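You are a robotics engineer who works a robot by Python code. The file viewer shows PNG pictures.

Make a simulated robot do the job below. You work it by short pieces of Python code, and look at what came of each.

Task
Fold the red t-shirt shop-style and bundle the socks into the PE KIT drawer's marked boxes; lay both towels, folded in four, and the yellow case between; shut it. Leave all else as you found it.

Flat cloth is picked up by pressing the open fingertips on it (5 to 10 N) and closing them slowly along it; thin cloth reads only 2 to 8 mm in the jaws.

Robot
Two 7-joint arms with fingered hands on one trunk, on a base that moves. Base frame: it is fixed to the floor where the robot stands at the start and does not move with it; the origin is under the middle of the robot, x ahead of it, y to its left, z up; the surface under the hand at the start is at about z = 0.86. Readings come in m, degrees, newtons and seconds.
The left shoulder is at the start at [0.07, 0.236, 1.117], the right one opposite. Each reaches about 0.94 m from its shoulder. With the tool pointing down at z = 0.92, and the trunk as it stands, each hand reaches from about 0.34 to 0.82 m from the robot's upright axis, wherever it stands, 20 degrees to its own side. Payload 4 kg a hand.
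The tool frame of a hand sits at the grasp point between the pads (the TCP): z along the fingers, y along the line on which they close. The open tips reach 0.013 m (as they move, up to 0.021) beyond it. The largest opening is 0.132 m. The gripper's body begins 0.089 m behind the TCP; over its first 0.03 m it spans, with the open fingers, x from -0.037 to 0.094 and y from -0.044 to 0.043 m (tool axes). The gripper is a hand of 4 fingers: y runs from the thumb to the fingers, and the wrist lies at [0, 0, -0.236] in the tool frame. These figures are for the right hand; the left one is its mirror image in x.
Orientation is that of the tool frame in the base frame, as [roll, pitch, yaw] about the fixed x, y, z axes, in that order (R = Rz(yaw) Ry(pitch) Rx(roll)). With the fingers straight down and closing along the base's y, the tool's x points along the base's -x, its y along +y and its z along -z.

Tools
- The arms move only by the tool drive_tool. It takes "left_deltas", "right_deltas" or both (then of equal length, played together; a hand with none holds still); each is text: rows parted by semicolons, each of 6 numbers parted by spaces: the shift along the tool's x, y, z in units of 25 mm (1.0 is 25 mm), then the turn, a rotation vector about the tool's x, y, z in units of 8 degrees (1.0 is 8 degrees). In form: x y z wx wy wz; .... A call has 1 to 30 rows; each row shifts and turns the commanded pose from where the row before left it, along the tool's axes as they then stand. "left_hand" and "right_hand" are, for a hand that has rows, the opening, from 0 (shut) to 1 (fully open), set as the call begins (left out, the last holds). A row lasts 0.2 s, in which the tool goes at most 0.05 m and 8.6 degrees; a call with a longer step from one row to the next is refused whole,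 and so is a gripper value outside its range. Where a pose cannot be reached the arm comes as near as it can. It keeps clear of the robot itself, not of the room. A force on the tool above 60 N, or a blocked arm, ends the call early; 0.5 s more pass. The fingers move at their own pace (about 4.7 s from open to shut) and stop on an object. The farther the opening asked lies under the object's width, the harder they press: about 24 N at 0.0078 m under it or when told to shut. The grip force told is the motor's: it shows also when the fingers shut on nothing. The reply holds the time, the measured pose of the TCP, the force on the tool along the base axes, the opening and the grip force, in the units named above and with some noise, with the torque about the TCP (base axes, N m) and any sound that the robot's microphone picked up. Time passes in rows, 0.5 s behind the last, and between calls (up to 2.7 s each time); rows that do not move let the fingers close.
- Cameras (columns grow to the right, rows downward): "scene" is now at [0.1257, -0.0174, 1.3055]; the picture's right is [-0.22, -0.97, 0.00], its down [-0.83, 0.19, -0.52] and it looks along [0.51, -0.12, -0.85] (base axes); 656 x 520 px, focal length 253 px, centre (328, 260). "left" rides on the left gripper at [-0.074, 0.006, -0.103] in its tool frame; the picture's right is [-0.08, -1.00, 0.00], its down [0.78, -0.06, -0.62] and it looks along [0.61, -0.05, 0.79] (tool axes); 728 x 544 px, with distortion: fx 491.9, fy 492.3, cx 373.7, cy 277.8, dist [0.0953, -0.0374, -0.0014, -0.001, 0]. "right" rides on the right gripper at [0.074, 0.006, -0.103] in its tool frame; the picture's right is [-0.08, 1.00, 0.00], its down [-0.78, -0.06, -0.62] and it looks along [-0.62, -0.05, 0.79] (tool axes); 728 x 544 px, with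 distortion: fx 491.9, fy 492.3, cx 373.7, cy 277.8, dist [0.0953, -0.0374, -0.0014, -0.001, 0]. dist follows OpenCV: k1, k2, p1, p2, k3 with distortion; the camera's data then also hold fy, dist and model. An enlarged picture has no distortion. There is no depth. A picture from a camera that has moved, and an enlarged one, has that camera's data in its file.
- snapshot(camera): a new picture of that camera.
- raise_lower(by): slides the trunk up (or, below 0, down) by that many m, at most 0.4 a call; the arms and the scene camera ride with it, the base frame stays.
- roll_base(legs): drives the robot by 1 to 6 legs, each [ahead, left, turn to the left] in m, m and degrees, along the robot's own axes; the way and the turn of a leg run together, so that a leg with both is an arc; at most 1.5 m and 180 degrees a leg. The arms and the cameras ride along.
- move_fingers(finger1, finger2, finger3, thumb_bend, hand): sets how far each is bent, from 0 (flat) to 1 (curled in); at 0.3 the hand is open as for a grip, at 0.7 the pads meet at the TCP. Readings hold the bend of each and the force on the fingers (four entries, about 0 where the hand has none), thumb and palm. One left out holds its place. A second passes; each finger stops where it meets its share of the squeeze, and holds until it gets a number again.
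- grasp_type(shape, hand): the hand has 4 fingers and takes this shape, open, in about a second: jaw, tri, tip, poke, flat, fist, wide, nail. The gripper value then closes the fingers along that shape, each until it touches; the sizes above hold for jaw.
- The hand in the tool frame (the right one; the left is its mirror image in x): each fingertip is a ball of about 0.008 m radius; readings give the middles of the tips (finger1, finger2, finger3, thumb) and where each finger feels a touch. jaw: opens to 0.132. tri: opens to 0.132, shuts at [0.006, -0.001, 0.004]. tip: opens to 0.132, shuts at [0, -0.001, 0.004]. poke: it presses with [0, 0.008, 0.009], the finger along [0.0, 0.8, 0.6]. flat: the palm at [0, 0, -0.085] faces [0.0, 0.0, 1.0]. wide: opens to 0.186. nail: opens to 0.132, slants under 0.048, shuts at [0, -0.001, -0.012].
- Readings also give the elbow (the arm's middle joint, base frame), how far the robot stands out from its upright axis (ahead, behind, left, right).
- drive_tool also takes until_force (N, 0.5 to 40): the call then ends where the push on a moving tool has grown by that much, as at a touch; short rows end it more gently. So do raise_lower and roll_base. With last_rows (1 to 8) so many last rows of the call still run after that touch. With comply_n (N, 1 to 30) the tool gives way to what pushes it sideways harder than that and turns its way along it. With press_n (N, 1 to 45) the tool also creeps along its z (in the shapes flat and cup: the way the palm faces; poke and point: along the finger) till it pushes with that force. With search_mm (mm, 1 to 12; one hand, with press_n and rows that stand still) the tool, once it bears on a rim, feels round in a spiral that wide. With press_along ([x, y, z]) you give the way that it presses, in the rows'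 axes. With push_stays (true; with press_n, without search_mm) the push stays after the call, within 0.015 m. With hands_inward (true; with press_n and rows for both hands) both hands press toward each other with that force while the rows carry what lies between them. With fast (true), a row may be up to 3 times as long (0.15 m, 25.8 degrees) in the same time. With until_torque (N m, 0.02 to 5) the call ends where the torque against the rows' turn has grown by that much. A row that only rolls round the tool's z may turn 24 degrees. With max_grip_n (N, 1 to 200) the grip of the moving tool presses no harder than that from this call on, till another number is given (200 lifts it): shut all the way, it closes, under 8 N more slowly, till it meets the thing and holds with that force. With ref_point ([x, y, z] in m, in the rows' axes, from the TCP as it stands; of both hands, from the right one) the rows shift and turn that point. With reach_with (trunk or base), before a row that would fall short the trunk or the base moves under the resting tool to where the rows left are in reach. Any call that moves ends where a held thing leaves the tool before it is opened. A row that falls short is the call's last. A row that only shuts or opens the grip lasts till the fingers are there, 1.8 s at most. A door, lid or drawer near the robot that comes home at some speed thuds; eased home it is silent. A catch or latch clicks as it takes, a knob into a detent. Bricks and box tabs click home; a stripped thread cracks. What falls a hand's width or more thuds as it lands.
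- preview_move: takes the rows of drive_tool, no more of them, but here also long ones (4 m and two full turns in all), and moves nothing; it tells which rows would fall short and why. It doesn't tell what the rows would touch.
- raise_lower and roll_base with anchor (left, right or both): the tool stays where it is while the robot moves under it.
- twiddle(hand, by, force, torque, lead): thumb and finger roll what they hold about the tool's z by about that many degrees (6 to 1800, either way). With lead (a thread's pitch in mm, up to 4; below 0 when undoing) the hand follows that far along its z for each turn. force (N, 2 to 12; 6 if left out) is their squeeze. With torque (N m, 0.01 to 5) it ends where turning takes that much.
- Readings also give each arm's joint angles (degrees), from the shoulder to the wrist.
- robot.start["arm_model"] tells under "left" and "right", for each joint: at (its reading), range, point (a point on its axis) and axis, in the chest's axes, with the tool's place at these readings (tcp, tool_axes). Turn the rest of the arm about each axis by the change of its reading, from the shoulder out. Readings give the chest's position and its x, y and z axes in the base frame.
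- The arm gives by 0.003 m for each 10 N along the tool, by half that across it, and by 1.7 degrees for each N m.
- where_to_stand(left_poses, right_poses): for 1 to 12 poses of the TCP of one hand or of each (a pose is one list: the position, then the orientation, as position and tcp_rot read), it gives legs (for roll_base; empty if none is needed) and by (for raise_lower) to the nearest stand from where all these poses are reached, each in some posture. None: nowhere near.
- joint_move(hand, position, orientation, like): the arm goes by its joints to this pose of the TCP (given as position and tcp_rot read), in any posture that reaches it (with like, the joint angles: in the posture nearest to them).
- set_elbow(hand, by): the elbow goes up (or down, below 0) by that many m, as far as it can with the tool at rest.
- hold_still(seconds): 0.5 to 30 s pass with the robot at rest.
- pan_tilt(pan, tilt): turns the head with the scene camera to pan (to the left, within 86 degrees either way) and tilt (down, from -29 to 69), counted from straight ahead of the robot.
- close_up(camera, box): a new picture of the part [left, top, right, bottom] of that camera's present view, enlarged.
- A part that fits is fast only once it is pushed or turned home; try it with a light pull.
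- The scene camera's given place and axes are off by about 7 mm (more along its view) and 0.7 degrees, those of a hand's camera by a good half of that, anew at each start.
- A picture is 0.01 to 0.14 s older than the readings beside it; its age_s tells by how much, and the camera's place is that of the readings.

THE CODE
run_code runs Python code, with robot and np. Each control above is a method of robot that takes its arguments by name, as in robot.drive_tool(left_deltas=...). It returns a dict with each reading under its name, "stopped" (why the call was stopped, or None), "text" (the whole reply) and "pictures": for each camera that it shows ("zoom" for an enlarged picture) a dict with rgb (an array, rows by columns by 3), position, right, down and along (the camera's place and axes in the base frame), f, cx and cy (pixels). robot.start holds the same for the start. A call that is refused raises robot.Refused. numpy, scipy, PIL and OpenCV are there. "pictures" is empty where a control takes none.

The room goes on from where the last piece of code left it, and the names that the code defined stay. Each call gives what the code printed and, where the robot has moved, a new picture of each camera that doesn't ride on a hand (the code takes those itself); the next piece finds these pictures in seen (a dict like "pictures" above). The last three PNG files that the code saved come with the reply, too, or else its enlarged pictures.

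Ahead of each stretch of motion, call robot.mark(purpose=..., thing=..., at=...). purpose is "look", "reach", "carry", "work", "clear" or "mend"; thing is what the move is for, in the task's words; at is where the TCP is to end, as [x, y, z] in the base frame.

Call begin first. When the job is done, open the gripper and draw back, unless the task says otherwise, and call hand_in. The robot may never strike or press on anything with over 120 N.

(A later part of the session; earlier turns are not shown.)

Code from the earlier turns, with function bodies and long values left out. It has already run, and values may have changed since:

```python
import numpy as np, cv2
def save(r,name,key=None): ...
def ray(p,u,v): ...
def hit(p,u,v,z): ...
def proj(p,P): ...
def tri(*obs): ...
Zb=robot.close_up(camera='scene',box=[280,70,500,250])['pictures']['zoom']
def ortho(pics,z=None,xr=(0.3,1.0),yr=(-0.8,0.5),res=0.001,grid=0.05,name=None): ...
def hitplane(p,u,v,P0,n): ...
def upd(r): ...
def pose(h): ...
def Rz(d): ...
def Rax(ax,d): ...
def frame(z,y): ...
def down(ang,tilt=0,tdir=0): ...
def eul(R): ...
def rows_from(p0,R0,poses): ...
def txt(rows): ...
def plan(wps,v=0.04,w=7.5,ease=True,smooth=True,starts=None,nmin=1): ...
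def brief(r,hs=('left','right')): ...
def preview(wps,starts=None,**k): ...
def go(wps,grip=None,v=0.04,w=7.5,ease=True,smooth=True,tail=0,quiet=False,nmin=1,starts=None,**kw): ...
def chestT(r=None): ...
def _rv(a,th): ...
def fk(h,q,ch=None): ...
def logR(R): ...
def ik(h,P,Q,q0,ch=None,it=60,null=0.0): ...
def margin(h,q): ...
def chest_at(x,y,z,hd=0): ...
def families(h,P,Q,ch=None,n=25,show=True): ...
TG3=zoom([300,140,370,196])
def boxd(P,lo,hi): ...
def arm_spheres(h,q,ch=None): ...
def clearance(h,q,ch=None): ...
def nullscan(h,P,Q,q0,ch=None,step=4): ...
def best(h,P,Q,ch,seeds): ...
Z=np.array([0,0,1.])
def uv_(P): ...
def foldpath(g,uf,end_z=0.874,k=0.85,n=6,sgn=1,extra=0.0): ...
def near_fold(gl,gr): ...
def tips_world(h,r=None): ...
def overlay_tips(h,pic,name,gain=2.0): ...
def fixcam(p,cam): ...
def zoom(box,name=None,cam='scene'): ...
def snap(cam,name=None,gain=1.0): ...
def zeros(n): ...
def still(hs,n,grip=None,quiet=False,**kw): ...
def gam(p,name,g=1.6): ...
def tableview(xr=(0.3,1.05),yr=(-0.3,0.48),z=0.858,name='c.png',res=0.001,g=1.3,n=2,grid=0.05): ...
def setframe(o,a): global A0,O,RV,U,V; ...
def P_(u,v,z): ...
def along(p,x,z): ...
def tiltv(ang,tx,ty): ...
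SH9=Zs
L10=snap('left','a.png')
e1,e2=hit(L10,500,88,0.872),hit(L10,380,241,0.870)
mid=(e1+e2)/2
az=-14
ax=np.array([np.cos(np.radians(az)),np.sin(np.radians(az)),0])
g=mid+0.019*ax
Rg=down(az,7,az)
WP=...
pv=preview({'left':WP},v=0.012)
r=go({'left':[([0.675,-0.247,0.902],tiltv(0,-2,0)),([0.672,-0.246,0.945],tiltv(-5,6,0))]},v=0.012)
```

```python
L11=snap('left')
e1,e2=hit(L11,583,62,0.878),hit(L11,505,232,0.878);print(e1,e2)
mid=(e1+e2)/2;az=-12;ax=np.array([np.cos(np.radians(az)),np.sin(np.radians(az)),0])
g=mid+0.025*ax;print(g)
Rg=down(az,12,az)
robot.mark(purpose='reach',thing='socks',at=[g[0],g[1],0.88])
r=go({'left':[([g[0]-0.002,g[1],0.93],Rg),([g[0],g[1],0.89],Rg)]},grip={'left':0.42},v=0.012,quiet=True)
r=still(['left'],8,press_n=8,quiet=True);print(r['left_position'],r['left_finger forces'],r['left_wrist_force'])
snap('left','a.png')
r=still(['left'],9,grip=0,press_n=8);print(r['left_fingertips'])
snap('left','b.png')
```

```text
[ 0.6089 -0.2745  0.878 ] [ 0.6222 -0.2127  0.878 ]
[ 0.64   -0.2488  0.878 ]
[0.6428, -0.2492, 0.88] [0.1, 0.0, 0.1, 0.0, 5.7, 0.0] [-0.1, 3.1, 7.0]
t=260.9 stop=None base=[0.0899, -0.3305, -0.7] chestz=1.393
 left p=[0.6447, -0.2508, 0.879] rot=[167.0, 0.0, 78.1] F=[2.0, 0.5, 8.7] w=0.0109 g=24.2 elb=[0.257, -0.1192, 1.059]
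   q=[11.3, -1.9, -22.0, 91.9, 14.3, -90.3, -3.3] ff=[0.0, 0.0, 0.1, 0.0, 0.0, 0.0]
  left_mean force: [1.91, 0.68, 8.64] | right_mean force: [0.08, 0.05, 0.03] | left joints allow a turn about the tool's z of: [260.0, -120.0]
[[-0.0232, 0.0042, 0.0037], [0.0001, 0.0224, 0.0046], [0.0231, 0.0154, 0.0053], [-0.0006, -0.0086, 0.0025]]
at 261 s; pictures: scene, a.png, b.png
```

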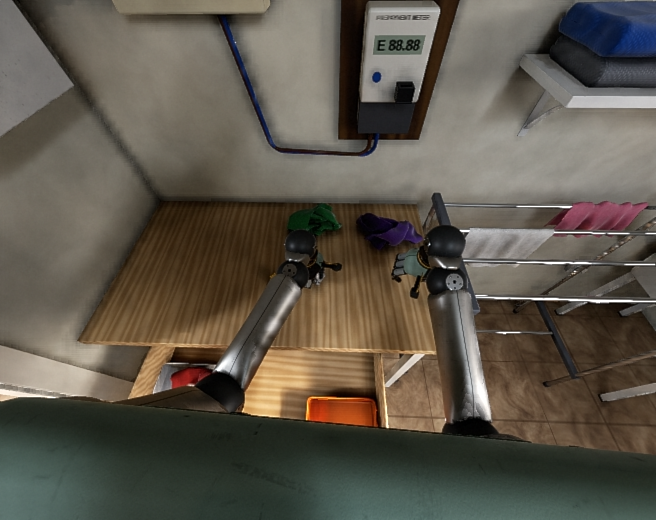

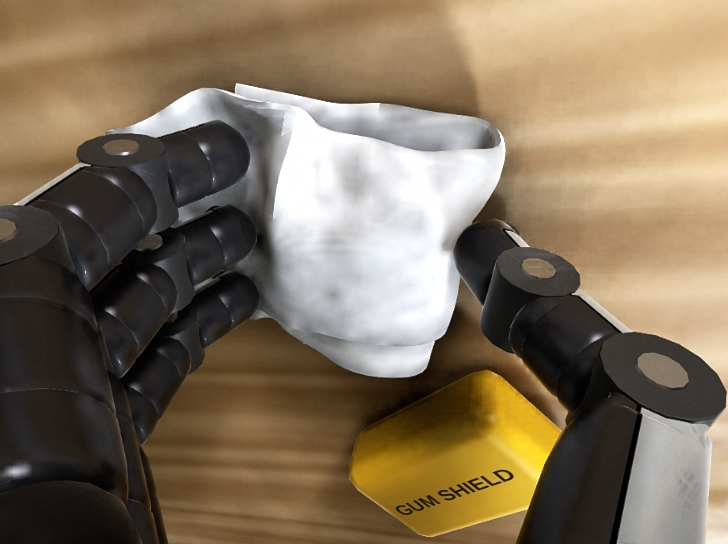

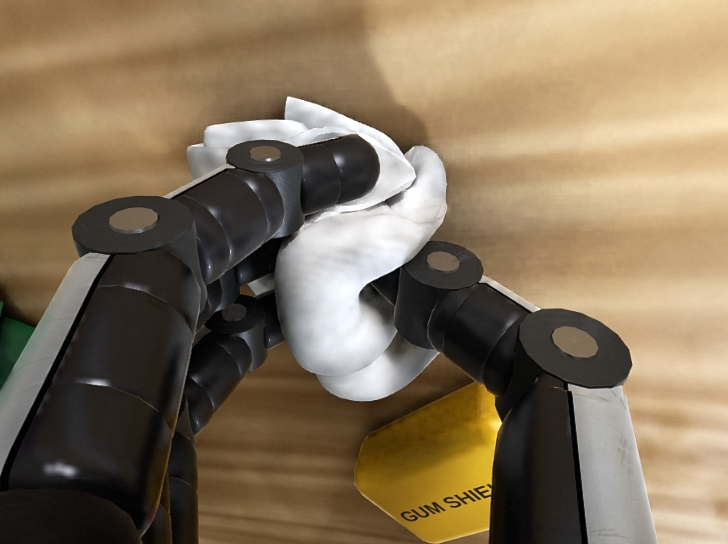

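```python
robot.mark(purpose='carry',thing='socks',at=[0.195,-0.365,0.725])
r=go({'left':[([0.64,-0.255,0.925],tiltv(-10,14,-2)),([0.585,-0.27,0.975],tiltv(0,20,0))]},v=0.025)
snap('left','a.png')
r=upd(robot.roll_base(legs=[[-0.36,-0.10,0]]));brief(r)
Zs=zoom([235,255,375,366],'b.png');snap('left','c.png')
```

```text
t=263.0 stop=None base=[0.0899, -0.3305, -0.7] chestz=1.393
 left p=[0.5843, -0.2687, 0.9719] rot=[160.8, -0.4, 89.7] F=[0.5, 1.9, -0.3] w=0.0101 g=24.1 elb=[0.2649, -0.0411, 1.065]
   q=[13.6, 12.5, -42.6, 114.5, 21.7, -103.0, 22.9] ff=[0.1, 0.0, 0.0, 0.0, 0.1, 0.1]
  left joints allow a turn about the tool's z of: [210.0, -170.0]
t=266.3 stop=None base=[-0.2781, -0.4194, -0.9] chestz=1.393
 left p=[0.2206, -0.3647, 0.9716] rot=[160.8, -0.4, 89.5] F=[0.2, 1.5, -0.3] w=0.0101 g=24.4 elb=[-0.0991, -0.136, 1.0651]
   q=[13.5, 12.4, -42.5, 114.4, 21.7, -103.0, 22.7] ff=[0.1, 0.0, 0.1, 0.0, 0.0, 0.0]
 right p=[0.2546, -0.6316, 0.9584] rot=[175.5, 15.3, 164.3] F=[0.4, 0.3, 0.4] w=0.0442 g=0.0 elb=[-0.145, -0.664, 1.051]
   q=[5.8, 1.3, -6.6, 111.6, 3.0, -101.3, -72.0] ff=[0.1, 0.1, 0.0, 0.0, 0.0, 0.1]
at 267 s; pictures: scene, a.png, b.png, c.png
```

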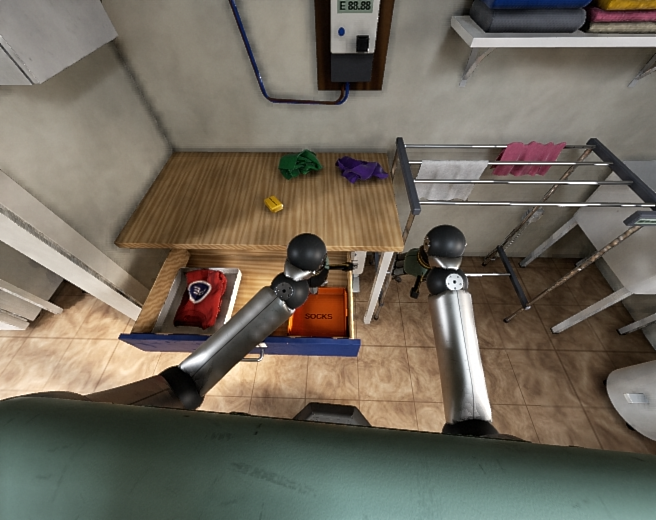

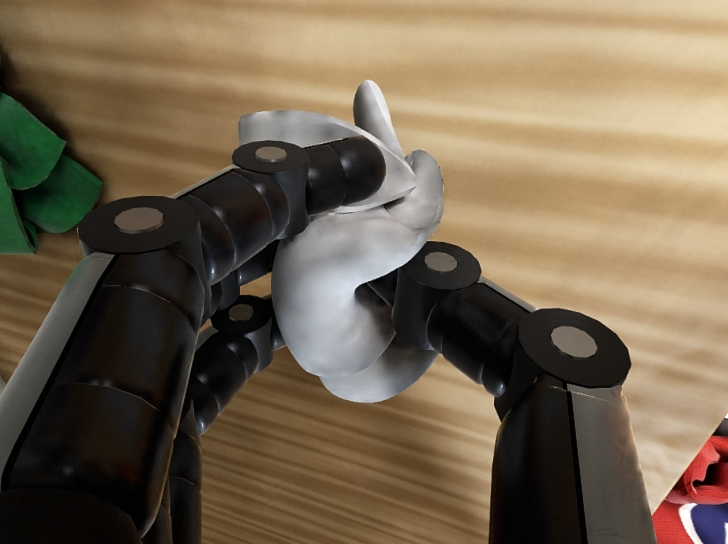

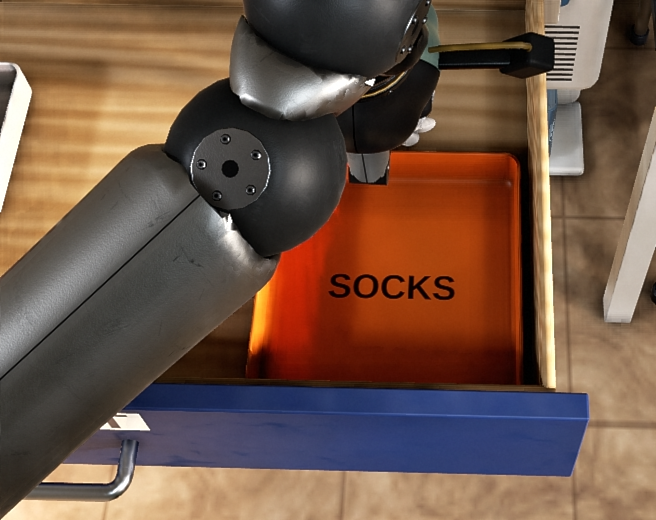

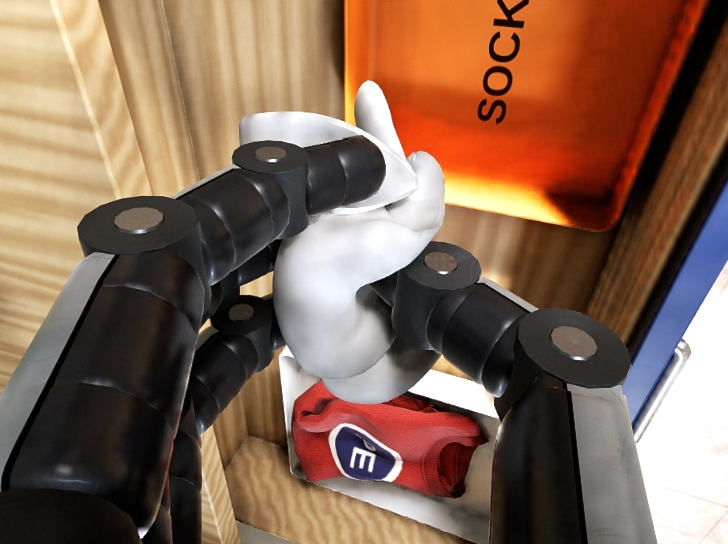

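```python
SH10=zoom([150,255,260,342])
WP=[([0.235,-0.352,0.80],tiltv(3,16,0)),([0.232,-0.352,0.76],tiltv(3,17,0)),([0.208,-0.352,0.73],tiltv(3,18,0))]
pv=preview({'left':WP},v=0.025)
if 'every row' in pv['text']:
    r=go({'left':WP},v=0.02)
    snap('left','a.png')
```

```text
12 rows: every row is in reach
left fingertips at the last pose, as now bent (base frame): [[0.212, -0.375, 0.728], [0.23, -0.351, 0.732], [0.22, -0.328, 0.729], [0.2, -0.353, 0.726]]
t=271.7 stop=None base=[-0.278, -0.4194, -0.9] chestz=1.393
 left p=[0.2075, -0.3521, 0.73] rot=[162.0, 1.0, 93.0] F=[0.3, 1.3, 1.1] w=0.0101 g=23.8 elb=[-0.176, -0.195, 1.046]
   q=[-0.1, 1.5, -30.4, 81.2, 18.4, -63.5, 17.0] ff=[0.1, 0.0, 0.1, 0.0, 0.0, 0.1]
  left joints allow a turn about the tool's z of: [340.0, -30.0]
at 272 s; pictures: scene, a.png
```

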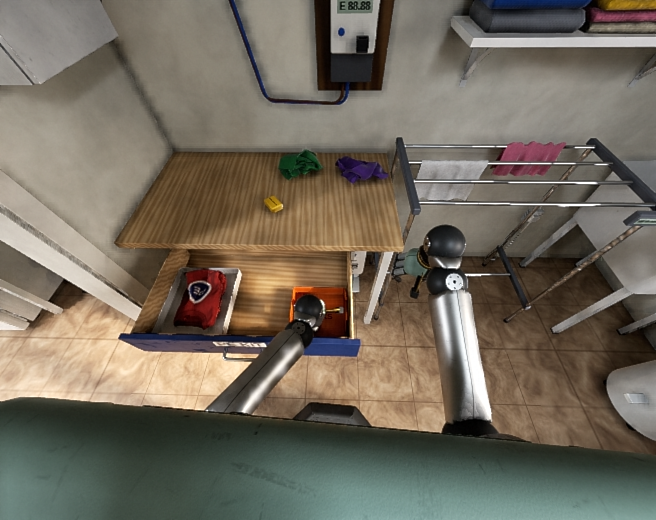

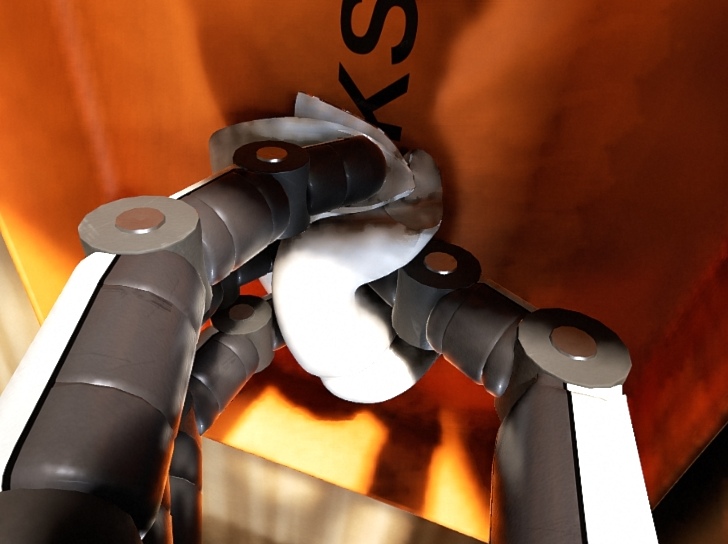

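```python
robot.mark(purpose='clear',thing='socks',at=[0.24,-0.2,0.96])
r=still(['left'],1,grip=0.36,quiet=True)
r=go({'left':[([0.197,-0.352,0.745],tiltv(3,14,0)),([0.197,-0.35,0.80],tiltv(3,12,0))]},v=0.015)
snap('left','a.png')
r=go({'left':[([0.21,-0.32,0.88],tiltv(3,14,0)),([0.23,-0.16,0.97],tiltv(3,22,0))]},v=0.04)
Zs=zoom([270,265,375,348],'b.png')
gam(SH10,'c.png',1.2)
```

```text
t=274.6 stop=stopped in row 5 (left hand): the held thing left the tool; the commanded pose is now the measured one base=[-0.278, -0.4194, -0.9] chestz=1.393
 left p=[0.1968, -0.3516, 0.7786] rot=[167.2, 0.8, 92.7] F=[0.1, 1.3, -0.2] w=0.0473 g=0.0 elb=[-0.1739, -0.188, 1.0459]
   q=[0.3, 2.7, -30.6, 90.3, 19.2, -77.3, 15.5] ff=[0.0, 0.1, 0.0, 0.0, 0.0, 0.0]
  left joints allow a turn about the tool's z of: [350.0, -60.0] | stopped in row 5 (left hand): the held thing left the tool; the commanded pose is now the measured one
t=277.5 stop=None base=[-0.278, -0.4194, -0.9] chestz=1.393
 left p=[0.2296, -0.16, 0.9696] rot=[157.9, 1.1, 93.0] F=[0.1, 1.8, -0.3] w=0.0476 g=0.1 elb=[-0.1878, -0.171, 1.0461]
   q=[-2.9, 3.0, -0.2, 121.7, 18.2, -96.8, -12.5] ff=[0.1, 0.1, 0.0, 0.0, 0.0, 0.0]
  left joints allow a turn about the tool's z of: [130.0, -210.0]
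at 277 s; pictures: scene, a.png, b.png, c.png
```

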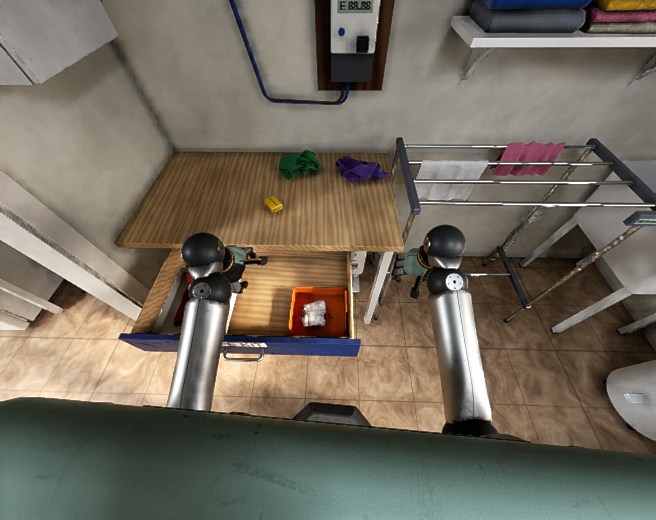

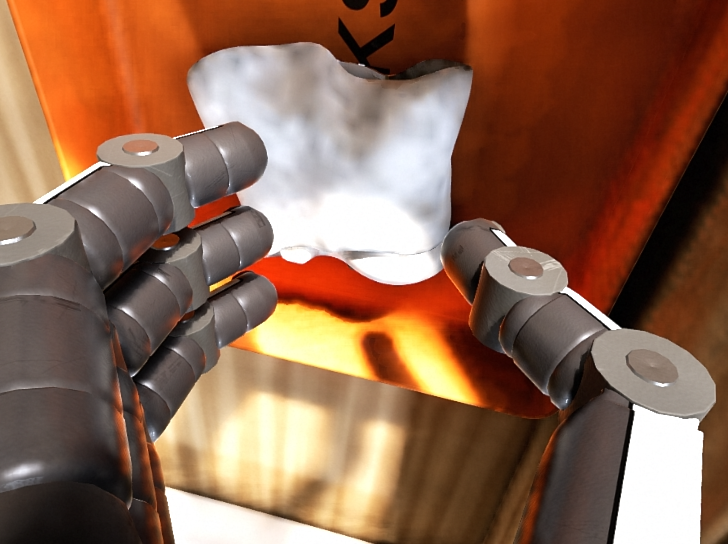

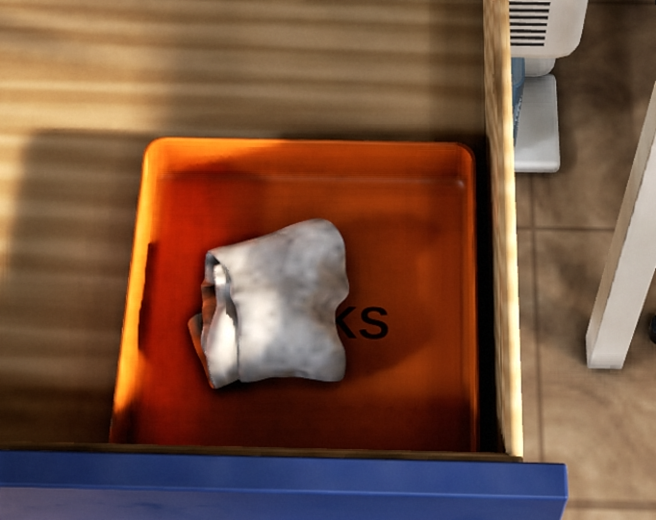

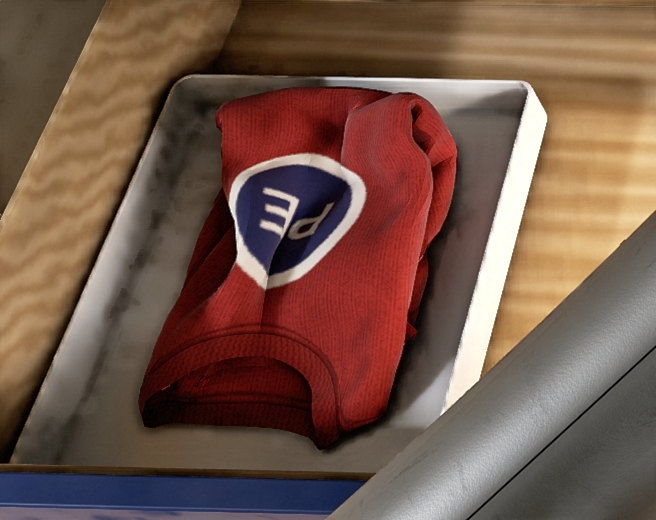

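```python
for n,a,b in [('crest tip',(307,286),(268,288)),('crest left',(266,190),(230,195)),('E',(298,186),(262,189)),('P',(355,203),(333,203)),('BR corner',(438,100),(415,100)),('neck tip',(380,449),(325,449)),('neckline',(305,356),(260,358)),('rim BR',(533,86),(526,83)),('crest top',(325,152),(308,154))]:
    print(n,tri((SH9,*a),(SH10,*b)))
G1=zoom([265,135,335,191],'a.png');V1=zoom([325,138,395,194],'b.png')
gam(G1,'a.png',1.6);gam(V1,'b.png',1.6)
```

```text
crest tip (array([0.2262, 0.1028, 0.7278]), [0.0021, 0.0021])
crest left (array([0.2758, 0.1343, 0.7545]), [0.0028, 0.0028])
E (array([0.2799, 0.1145, 0.7564]), [0.0023, 0.0023])
P (array([0.2865, 0.0826, 0.7287]), [0.0016, 0.0016])
BR corner (array([0.3452, 0.0344, 0.7659]), [0.002, 0.002])
neck tip (array([0.1373, 0.0459, 0.7006]), [0.002, 0.002])
neckline (array([0.1861, 0.0985, 0.7142]), [0.0021, 0.0021])
rim BR (array([ 0.3753, -0.0238,  0.7449]), [0.0014, 0.0014])
crest top (array([0.3166, 0.1063, 0.7376]), [0.0021, 0.0021])
at 277 s; pictures: a.png, b.png
```

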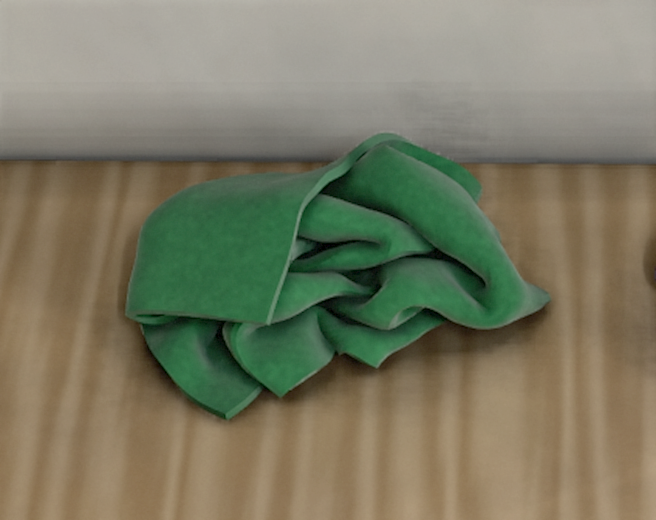

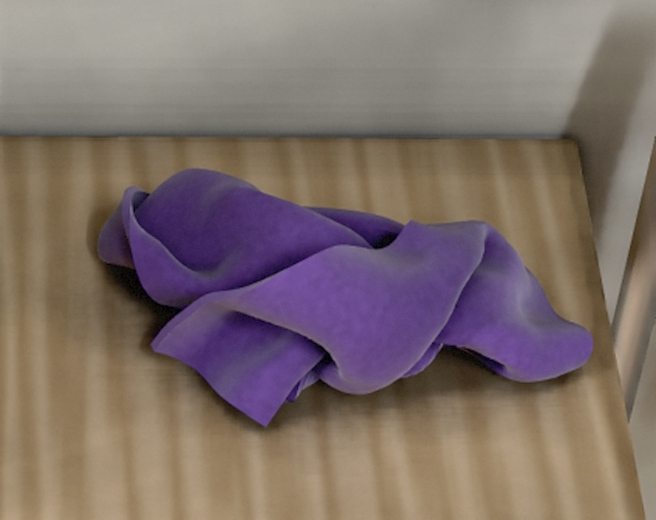

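```python
robot.mark(purpose='reach',thing='red t-shirt',at=[0.295,0.095,0.745])
r=upd(robot.roll_base(legs=[[0.02,0.27,0]]));brief(r)
W={'left':[([0.29,0.095,0.83],down(115))]}
pv=preview({'left':W['left']+[([0.295,0.095,0.735],down(115))]})
if 'every row' in pv['text']:
    r=go(W,grip={'left':0.06});L12=snap('left','a.png')
```

```text
t=279.2 stop=None base=[-0.2515, -0.1562, -1.1] chestz=1.393
 left p=[0.2557, 0.1099, 0.9684] rot=[158.0, 1.4, 92.9] F=[0.2, 2.6, -0.2] w=0.0476 g=0.0 elb=[-0.163, 0.0981, 1.0459]
   q=[-2.9, 3.2, -0.5, 121.7, 18.2, -96.9, -12.1] ff=[0.0, 0.0, 0.0, 0.1, 0.0, 0.0]
 right p=[0.2798, -0.3612, 0.9592] rot=[175.8, 15.3, 164.2] F=[0.0, 0.6, 0.0] w=0.0442 g=0.2 elb=[-0.12, -0.3969, 1.051]
   q=[5.7, 1.2, -6.3, 111.6, 3.0, -101.2, -72.3] ff=[0.1, 0.0, 0.0, 0.1, 0.1, 0.0]
19 rows: every row is in reach
left fingertips at the last pose, as now bent (base frame): [[0.302, 0.132, 0.731], [0.282, 0.121, 0.731], [0.26, 0.112, 0.731], [0.309, 0.063, 0.733]]
t=283.1 stop=None base=[-0.2515, -0.1567, -1.0] chestz=1.393
 left p=[0.2894, 0.0914, 0.8313] rot=[180.0, 0.2, -154.7] F=[0.4, 0.2, -0.1] w=0.0073 g=0.1 elb=[-0.0471, 0.087, 1.0699]
   q=[16.7, 2.8, -10.7, 78.3, 55.0, -96.8, 71.1] ff=[0.1, 0.0, 0.1, 0.0, 0.0, 0.1]
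  left joints allow a turn about the tool's z of: [350.0, -120.0]
at 283 s; pictures: scene, a.png
```

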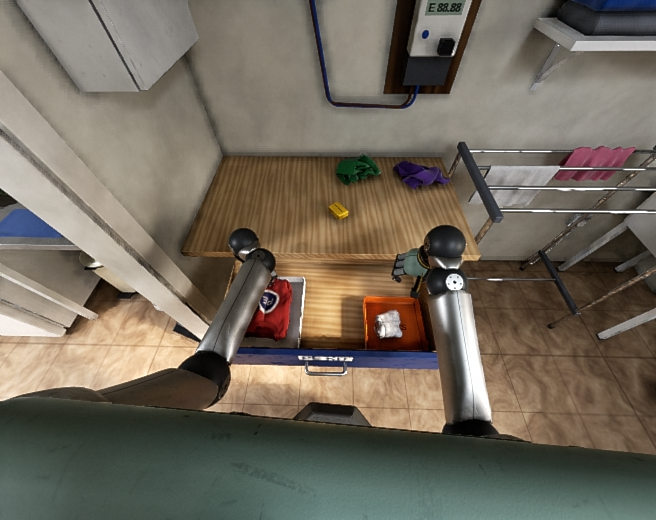

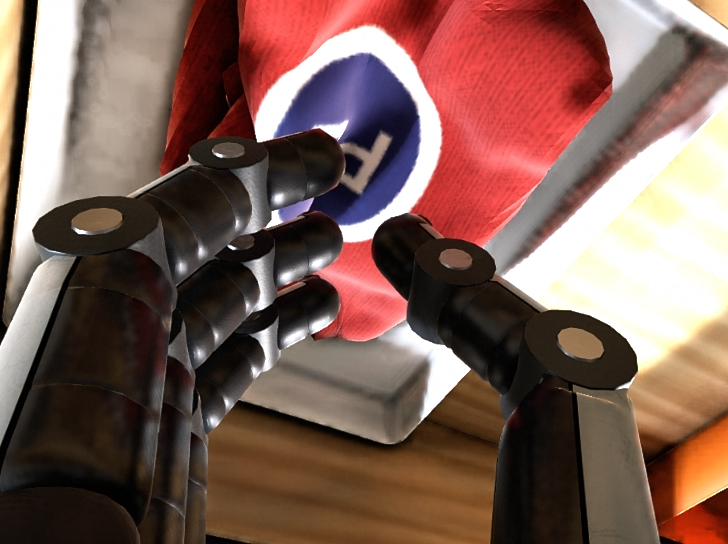

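```python
robot.mark(purpose='work',thing='red t-shirt',at=[0.293,0.09,0.739])
r=go({'left':[([0.293,0.090,0.739],down(115))]},v=0.018)
r=still(['left'],22,grip=1.0)
snap('left','a.png')
r=go({'left':[([0.29,0.092,0.80],tiltv(115,3,0)),([0.27,0.17,0.90],tiltv(90,12,0)),([0.25,0.22,0.97],tiltv(60,22,0))]},v=0.04)
SH11=zoom([215,265,325,352]);gam(SH11,'b.png',1.2)
```

```text
t=285.4 stop=None base=[-0.2515, -0.1567, -1.0] chestz=1.393
 left p=[0.2928, 0.0911, 0.7393] rot=[-180.0, 0.0, -155.5] F=[0.4, 0.1, 0.7] w=0.0073 g=0.0 elb=[-0.0319, 0.033, 1.0789]
   q=[19.7, -7.8, 7.9, 60.4, 42.6, -75.3, 69.0] ff=[0.1, 0.1, 0.0, 0.0, 0.1, 0.1]
  left joints allow a turn about the tool's z of: [360.0, -30.0]
t=292.0 stop=None base=[-0.2515, -0.1567, -1.0] chestz=1.393
 left p=[0.2927, 0.0911, 0.7391] rot=[179.9, -0.1, -155.5] F=[0.5, 0.3, 0.3] w=0.1313 g=0.0 elb=[-0.0319, 0.033, 1.0789]
   q=[19.7, -7.8, 7.9, 60.4, 42.6, -75.3, 69.0] ff=[0.0, 0.0, 0.1, 0.0, 0.0, 0.0]
  left_mean force: [0.45, 0.16, 0.32] | right_mean force: [0.28, 0.42, 0.17] | left joints allow a turn about the tool's z of: [360.0, -30.0]
t=294.8 stop=None base=[-0.2515, -0.1567, -1.0] chestz=1.393
 left p=[0.2493, 0.2211, 0.9689] rot=[168.7, 18.8, 148.6] F=[0.2, 1.7, -0.2] w=0.1313 g=0.0 elb=[-0.1329, 0.0889, 1.048]
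   q=[2.3, 0.3, 17.2, 117.1, 34.0, -99.9, 11.6] ff=[0.1, 0.0, 0.1, 0.0, 0.0, 0.1]
  left joints allow a turn about the tool's z of: [110.0, -180.0]
at 295 s; pictures: scene, a.png, b.png
```

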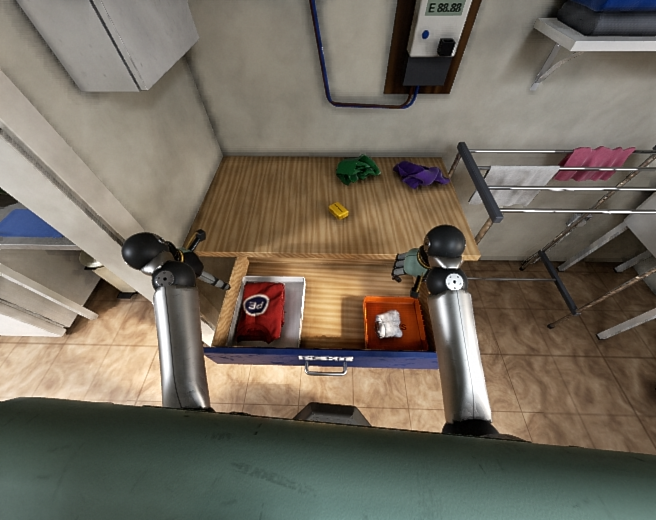

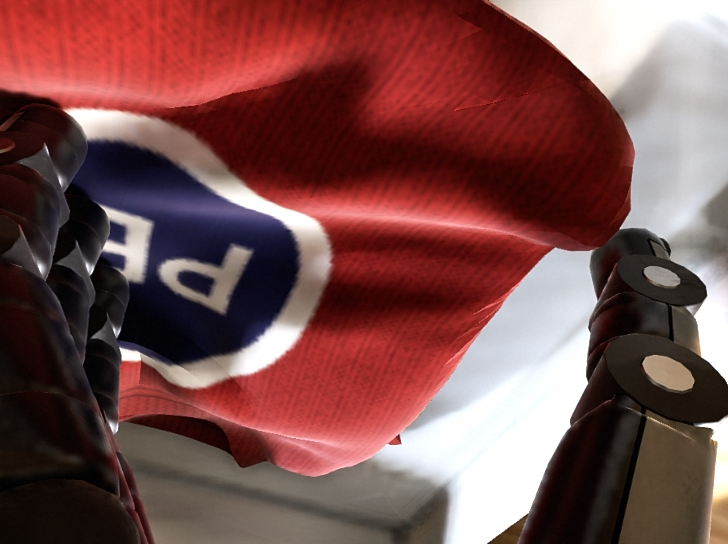

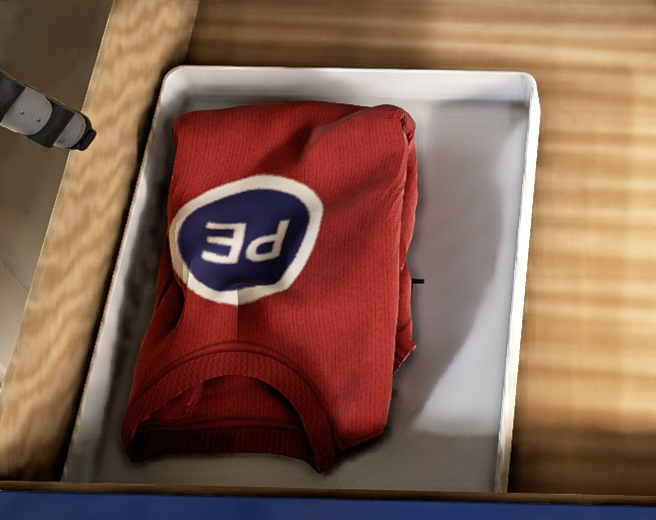

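```python
robot.mark(purpose='reach',thing='green towel',at=[0.81,-0.18,0.876])
r=upd(robot.roll_base(legs=[[0.345,-0.10,0]]));brief(r)
S=snap('scene');uv=proj(S,[[0.89,-0.22,0.89]])[0]
G2=zoom([uv[0]-42,uv[1]-33,uv[0]+42,uv[1]+34]);gam(G2,'a.png',1.8)
uv=proj(S,[[0.88,-0.5,0.89]])[0]
V2=zoom([uv[0]-42,uv[1]-33,uv[0]+42,uv[1]+34]);gam(V2,'b.png',1.8)
gam(Zb,'c.png',1.7)
```

```text
t=297.9 stop=None base=[0.0819, -0.2679, -1.4] chestz=1.393
 left p=[0.5877, 0.1075, 0.9692] rot=[168.7, 18.8, 148.4] F=[0.0, 1.7, -0.1] w=0.1313 g=0.1 elb=[0.205, -0.0219, 1.0481]
   q=[2.3, 0.4, 17.0, 117.2, 34.0, -100.0, 11.9] ff=[0.0, 0.0, 0.0, 0.0, 0.1, 0.0]
 right p=[0.616, -0.4775, 0.9589] rot=[175.5, 15.3, 163.9] F=[0.3, 0.3, 0.2] w=0.0442 g=0.1 elb=[0.2161, -0.5089, 1.0511]
   q=[5.8, 1.3, -6.6, 111.7, 3.0, -101.3, -72.0] ff=[0.0, 0.0, 0.0, 0.0, 0.0, 0.1]
at 298 s; pictures: scene, a.png, b.png, c.png
```

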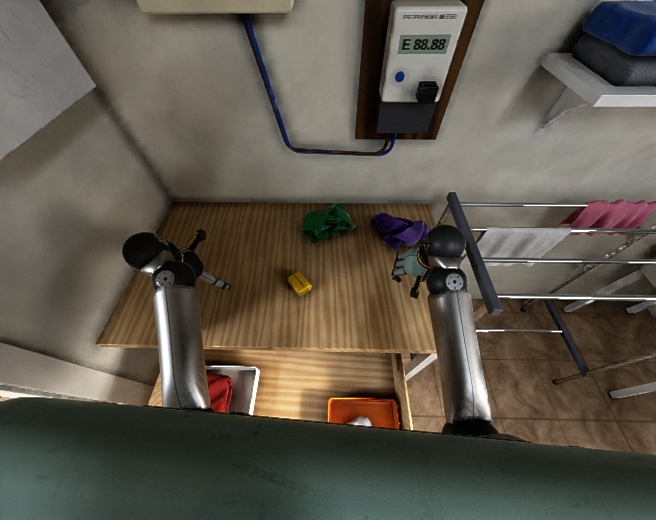

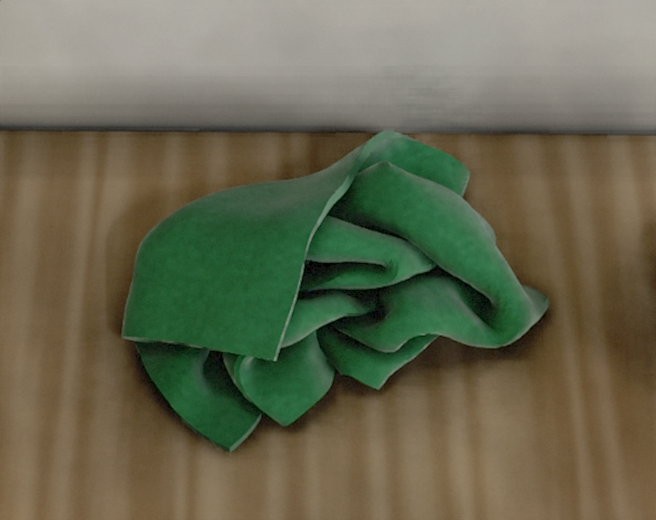

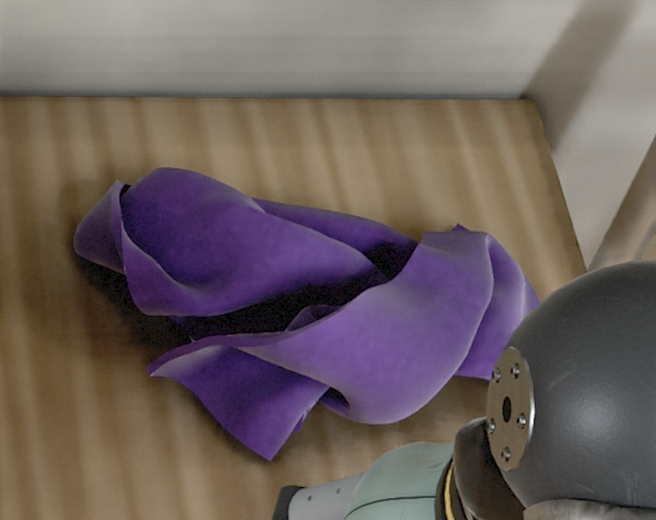

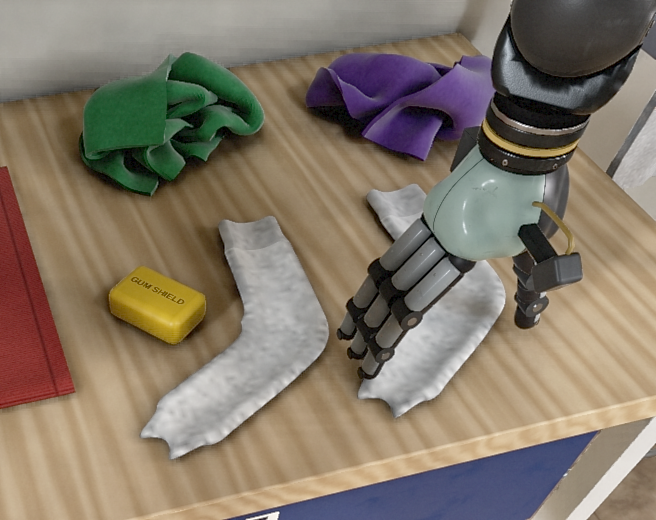

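```python
for n,a,b,c in [('top',(277,359),(270,323),(165,143)),('front',(231,450),(228,417),(153,196)),('mid',(286,426),(281,396),(172,181)),('r',(378,388),(378,366),(206,161)),('flapL',(123,337),(127,315),(87,160))]:
    print(n,tri((G2,*a),(G1,*b),(Zb,*c)))
print('right',tri((G2,549,301),(G1,549,296)),'peak',tri((G2,386,132),(G1,385,132)),'back',tri((G2,469,172),(G1,481,187)))
print('purple',tri((V2,272,459),(V1,266,426),(Zb,425,159)),tri((V2,149,373),(V1,151,347),(Zb,362,135)))
Zg=zoom([298,215,348,255]);gam(Zg,'a.png',2.0)
gam(TG3,'b.png',2.0)
```

```text
top (array([ 0.8223, -0.1962,  0.8921]), [0.0023, 0.0027, 0.0032])
front (array([ 0.793 , -0.1765,  0.8582]), [0.0018, 0.0022, 0.002])
mid (array([ 0.8078, -0.2007,  0.8608]), [0.0026, 0.0025, 0.003])
r (array([ 0.8355, -0.2441,  0.8599]), [0.0018, 0.0021, 0.003])
flapL (array([ 0.8474, -0.1194,  0.8729]), [0.0018, 0.0016, 0.0008])
right (array([ 0.8927, -0.3261,  0.8628]), [0.0022, 0.0022]) peak (array([ 0.955 , -0.2395,  0.9111]), [0.0035, 0.0035]) back (array([ 0.9743, -0.2839,  0.8695]), [0.0023, 0.0023])
purple (array([ 0.7809, -0.4658,  0.8633]), [0.0031, 0.0032, 0.004]) (array([ 0.8198, -0.4088,  0.8748]), [0.0038, 0.0023, 0.0038])
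at 298 s; pictures: a.png, b.png
```

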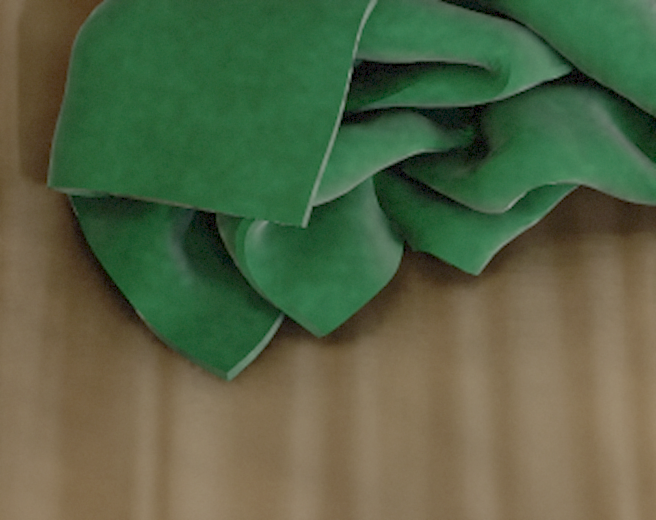

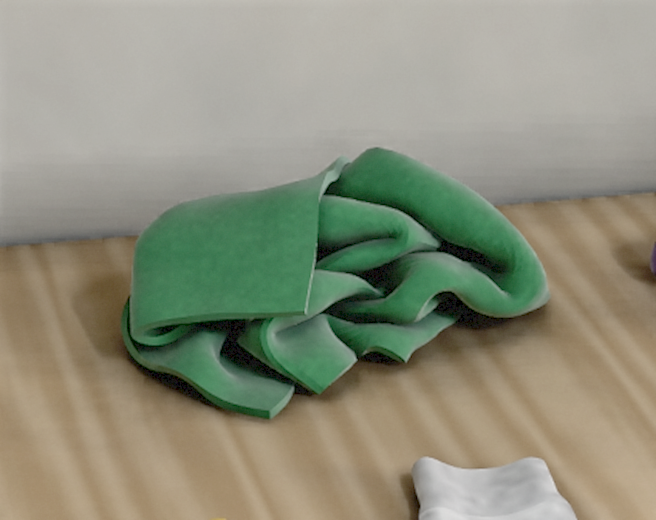

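```python
Rg=down(5,45,5)
W={'left':[([0.70,-0.08,0.975],tiltv(25,32,2)),([0.785,-0.183,0.935],Rg)]}
pv=preview({'left':W['left']+[([0.838,-0.18,0.895],Rg)]})
if 'every row' in pv['text']:
    robot.mark(purpose='reach',thing='green towel',at=[0.838,-0.18,0.895])
    r=go(W,grip={'left':0.27},v=0.025,w=5)
    L13=snap('left','a.png',1.8)
    print(proj(L13,[[0.8223,-0.1962,0.8921],[0.793,-0.1765,0.8582]]))
```

```text
12 rows: every row is in reach
left fingertips at the last pose, as now bent (base frame): [[0.895, -0.199, 0.944], [0.893, -0.177, 0.944], [0.892, -0.154, 0.943], [0.786, -0.186, 0.839]]
t=302.0 stop=None base=[0.0818, -0.2679, -1.4] chestz=1.393
 left p=[0.785, -0.1843, 0.9347] rot=[135.0, 0.1, 95.0] F=[-0.3, 3.4, -0.3] w=0.0359 g=0.0 elb=[0.316, -0.011, 1.0823]
   q=[22.4, 7.4, -39.3, 83.4, 26.1, -61.5, 20.8] ff=[0.0, 0.0, 0.0, 0.0, 0.0, 0.0]
  left joints allow a turn about the tool's z of: [350.0, -50.0]
[[373.7202 116.3737]
 [488.117  181.6959]]
at 302 s; pictures: scene, a.png
```

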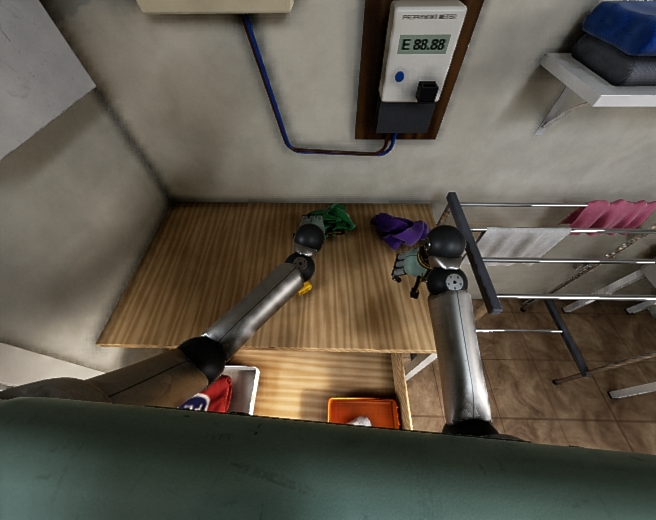

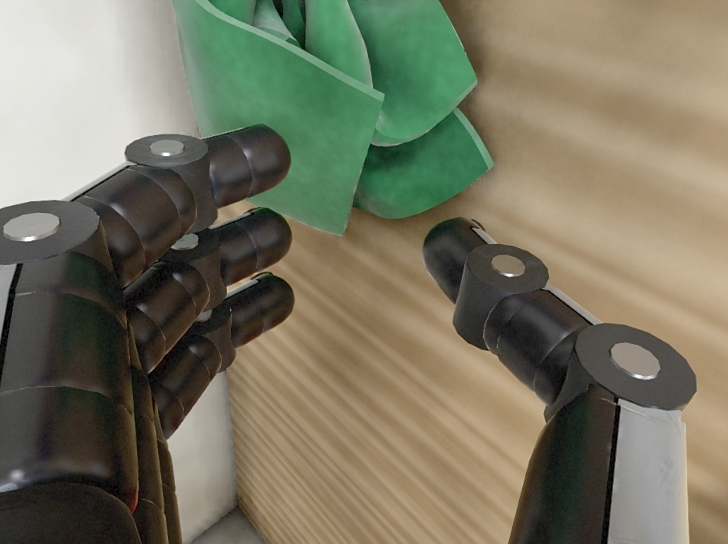

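```python
print(tri((L13,383,95),(G2,277,359),(G1,270,323)),tri((L13,493,166),(G2,231,450),(G1,228,417)),tri((L13,477,81),(G2,286,426),(G1,281,396)))
print(hit(L13,383,95,0.895),hit(L13,493,166,0.864),hit(L13,343,235,0.875))
gam(zoom([240,0,520,240],cam='left'),'a.png',1.9)
```

```text
(array([ 0.8303, -0.1963,  0.8818]), [0.0023, 0.0013, 0.0033]) (array([ 0.798 , -0.1765,  0.851 ]), [0.0022, 0.0012, 0.0028]) (array([ 0.8129, -0.2017,  0.8534]), [0.0029, 0.0011, 0.0037])
[ 0.8172 -0.2055  0.895 ] [ 0.7903 -0.1859  0.864 ] [ 0.846 -0.126  0.875]
at 302 s; pictures: a.png
```

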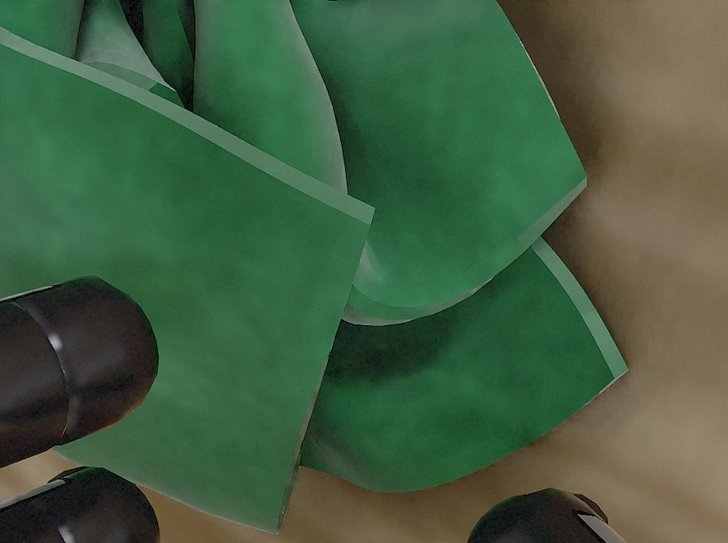

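```python
az=-12;Rg=down(az,48,az);ax=np.array([np.cos(np.radians(az)),np.sin(np.radians(az)),0])
edge=np.array([0.828,-0.175,0.0]);th_local=np.array([0,-0.0225,0.003])
def tcp_for(tipw,loc,R):return np.array(tipw)-R@loc
p1=tcp_for(edge-0.02*ax+0.882*Z,th_local,Rg);p2=tcp_for(edge+0.010*ax+0.879*Z,th_local,Rg);print(p1,p2)
pv=preview({'left':[(p1,Rg),(p2,Rg)]},v=0.012)
if 'every row' in pv['text']:
    r=go({'left':[(p1,Rg)]},grip={'left':0.21},v=0.014,w=4,quiet=True)
    snap('left','a.png',1.8)
    r=go({'left':[(p2,Rg)]},v=0.006,until_force=4)
    snap('left','b.png',1.8)
```

```text
[ 0.821  -0.1735  0.9007] [ 0.8503 -0.1797  0.8977]
8 rows: every row is in reach
left fingertips at the last pose, as now bent (base frame): [[0.866, -0.207, 0.914], [0.871, -0.184, 0.914], [0.876, -0.162, 0.914], [0.834, -0.176, 0.875]]
t=305.5 stop=None base=[0.0818, -0.2679, -1.4] chestz=1.393
 left p=[0.8508, -0.1798, 0.8976] rot=[132.0, -0.2, 77.7] F=[-0.6, 3.5, 0.4] w=0.0283 g=0.1 elb=[0.3401, -0.0179, 1.0951]
   q=[26.2, 5.1, -23.7, 66.5, -4.4, -41.5, 19.2] ff=[0.1, 0.0, 0.1, 0.0, 0.0, 0.0]
  left joints allow a turn about the tool's z of: [310.0, -50.0]
at 306 s; pictures: scene, a.png, b.png
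```

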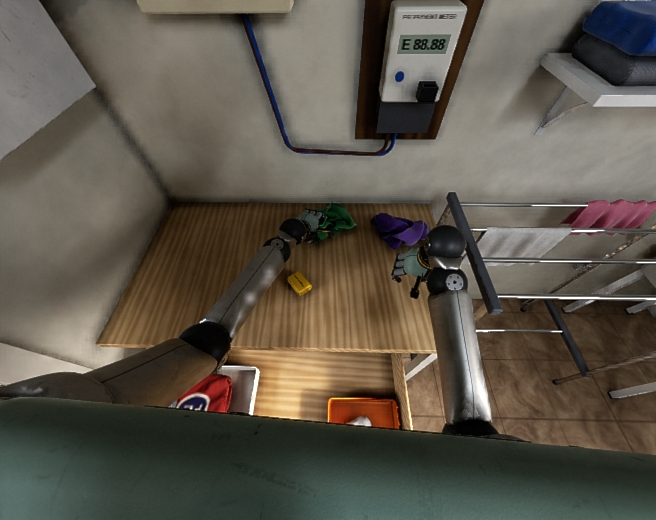

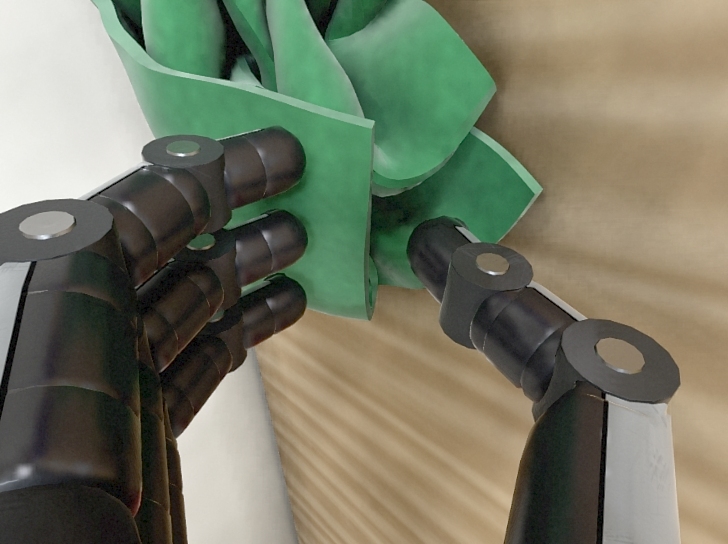

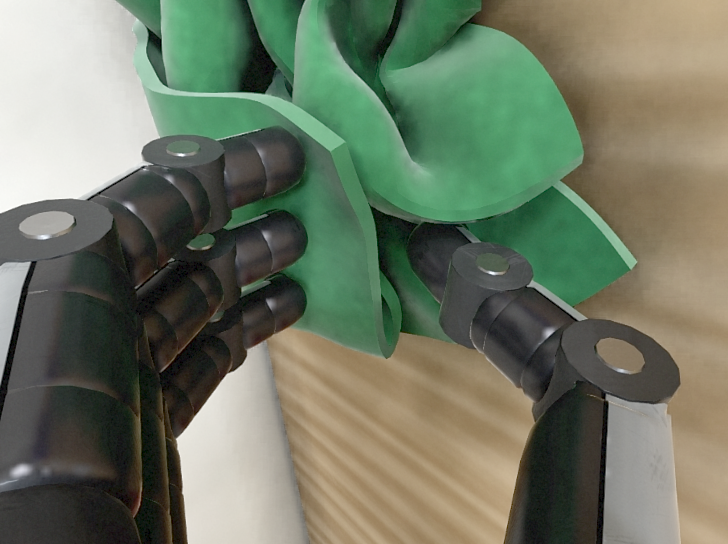

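```python
r=still(['left'],1,grip=0,quiet=True);r=still(['left'],1);print(r['left_fingertips'])
snap('left','a.png',1.8)
robot.mark(purpose='work',thing='green towel',at=[0.70,0.10,1.0])
r=go({'left':[([0.835,-0.165,0.935],down(-8,45,-8)),([0.815,-0.13,0.965],down(0,42,0))]},v=0.018)
snap('left','b.png',1.8)
S=snap('scene');uv=proj(S,[[0.86,-0.18,0.9]])[0]
gam(zoom([uv[0]-55,uv[1]-43,uv[0]+55,uv[1]+44]),'c.png',1.8)
```

```text
t=308.3 stop=None base=[0.0818, -0.2679, -1.4] chestz=1.393
 left p=[0.8507, -0.1798, 0.8978] rot=[132.0, -0.1, 77.7] F=[-0.3, 3.3, 0.6] w=0.0000 g=23.9 elb=[0.3401, -0.0179, 1.0951]
   q=[26.2, 5.1, -23.7, 66.6, -4.4, -41.5, 19.3] ff=[0.0, 0.0, 0.1, 0.0, 0.1, 0.0]
  left_mean force: [-0.27, 3.33, 0.59] | right_mean force: [0.18, 0.4, 0.47] | left joints allow a turn about the tool's z of: [310.0, -50.0]
[[-0.0222, -0.0026, 0.0027], [0.0, 0.0119, 0.0075], [0.023, -0.0068, -0.0005], [0.0, -0.0016, 0.003]]
t=310.2 stop=None base=[0.0818, -0.2679, -1.4] chestz=1.393
 left p=[0.8149, -0.13, 0.9648] rot=[138.5, 0.2, 90.3] F=[-0.5, 3.1, -0.2] w=0.0000 g=23.8 elb=[0.3241, -0.0001, 1.0872]
   q=[23.0, 7.8, -22.3, 85.3, 2.2, -65.5, 22.8] ff=[0.0, 0.1, 0.0, 0.0, 0.1, 0.1]
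  left joints allow a turn about the tool's z of: [330.0, -60.0]
at 310 s; pictures: scene, a.png, b.png, c.png
```

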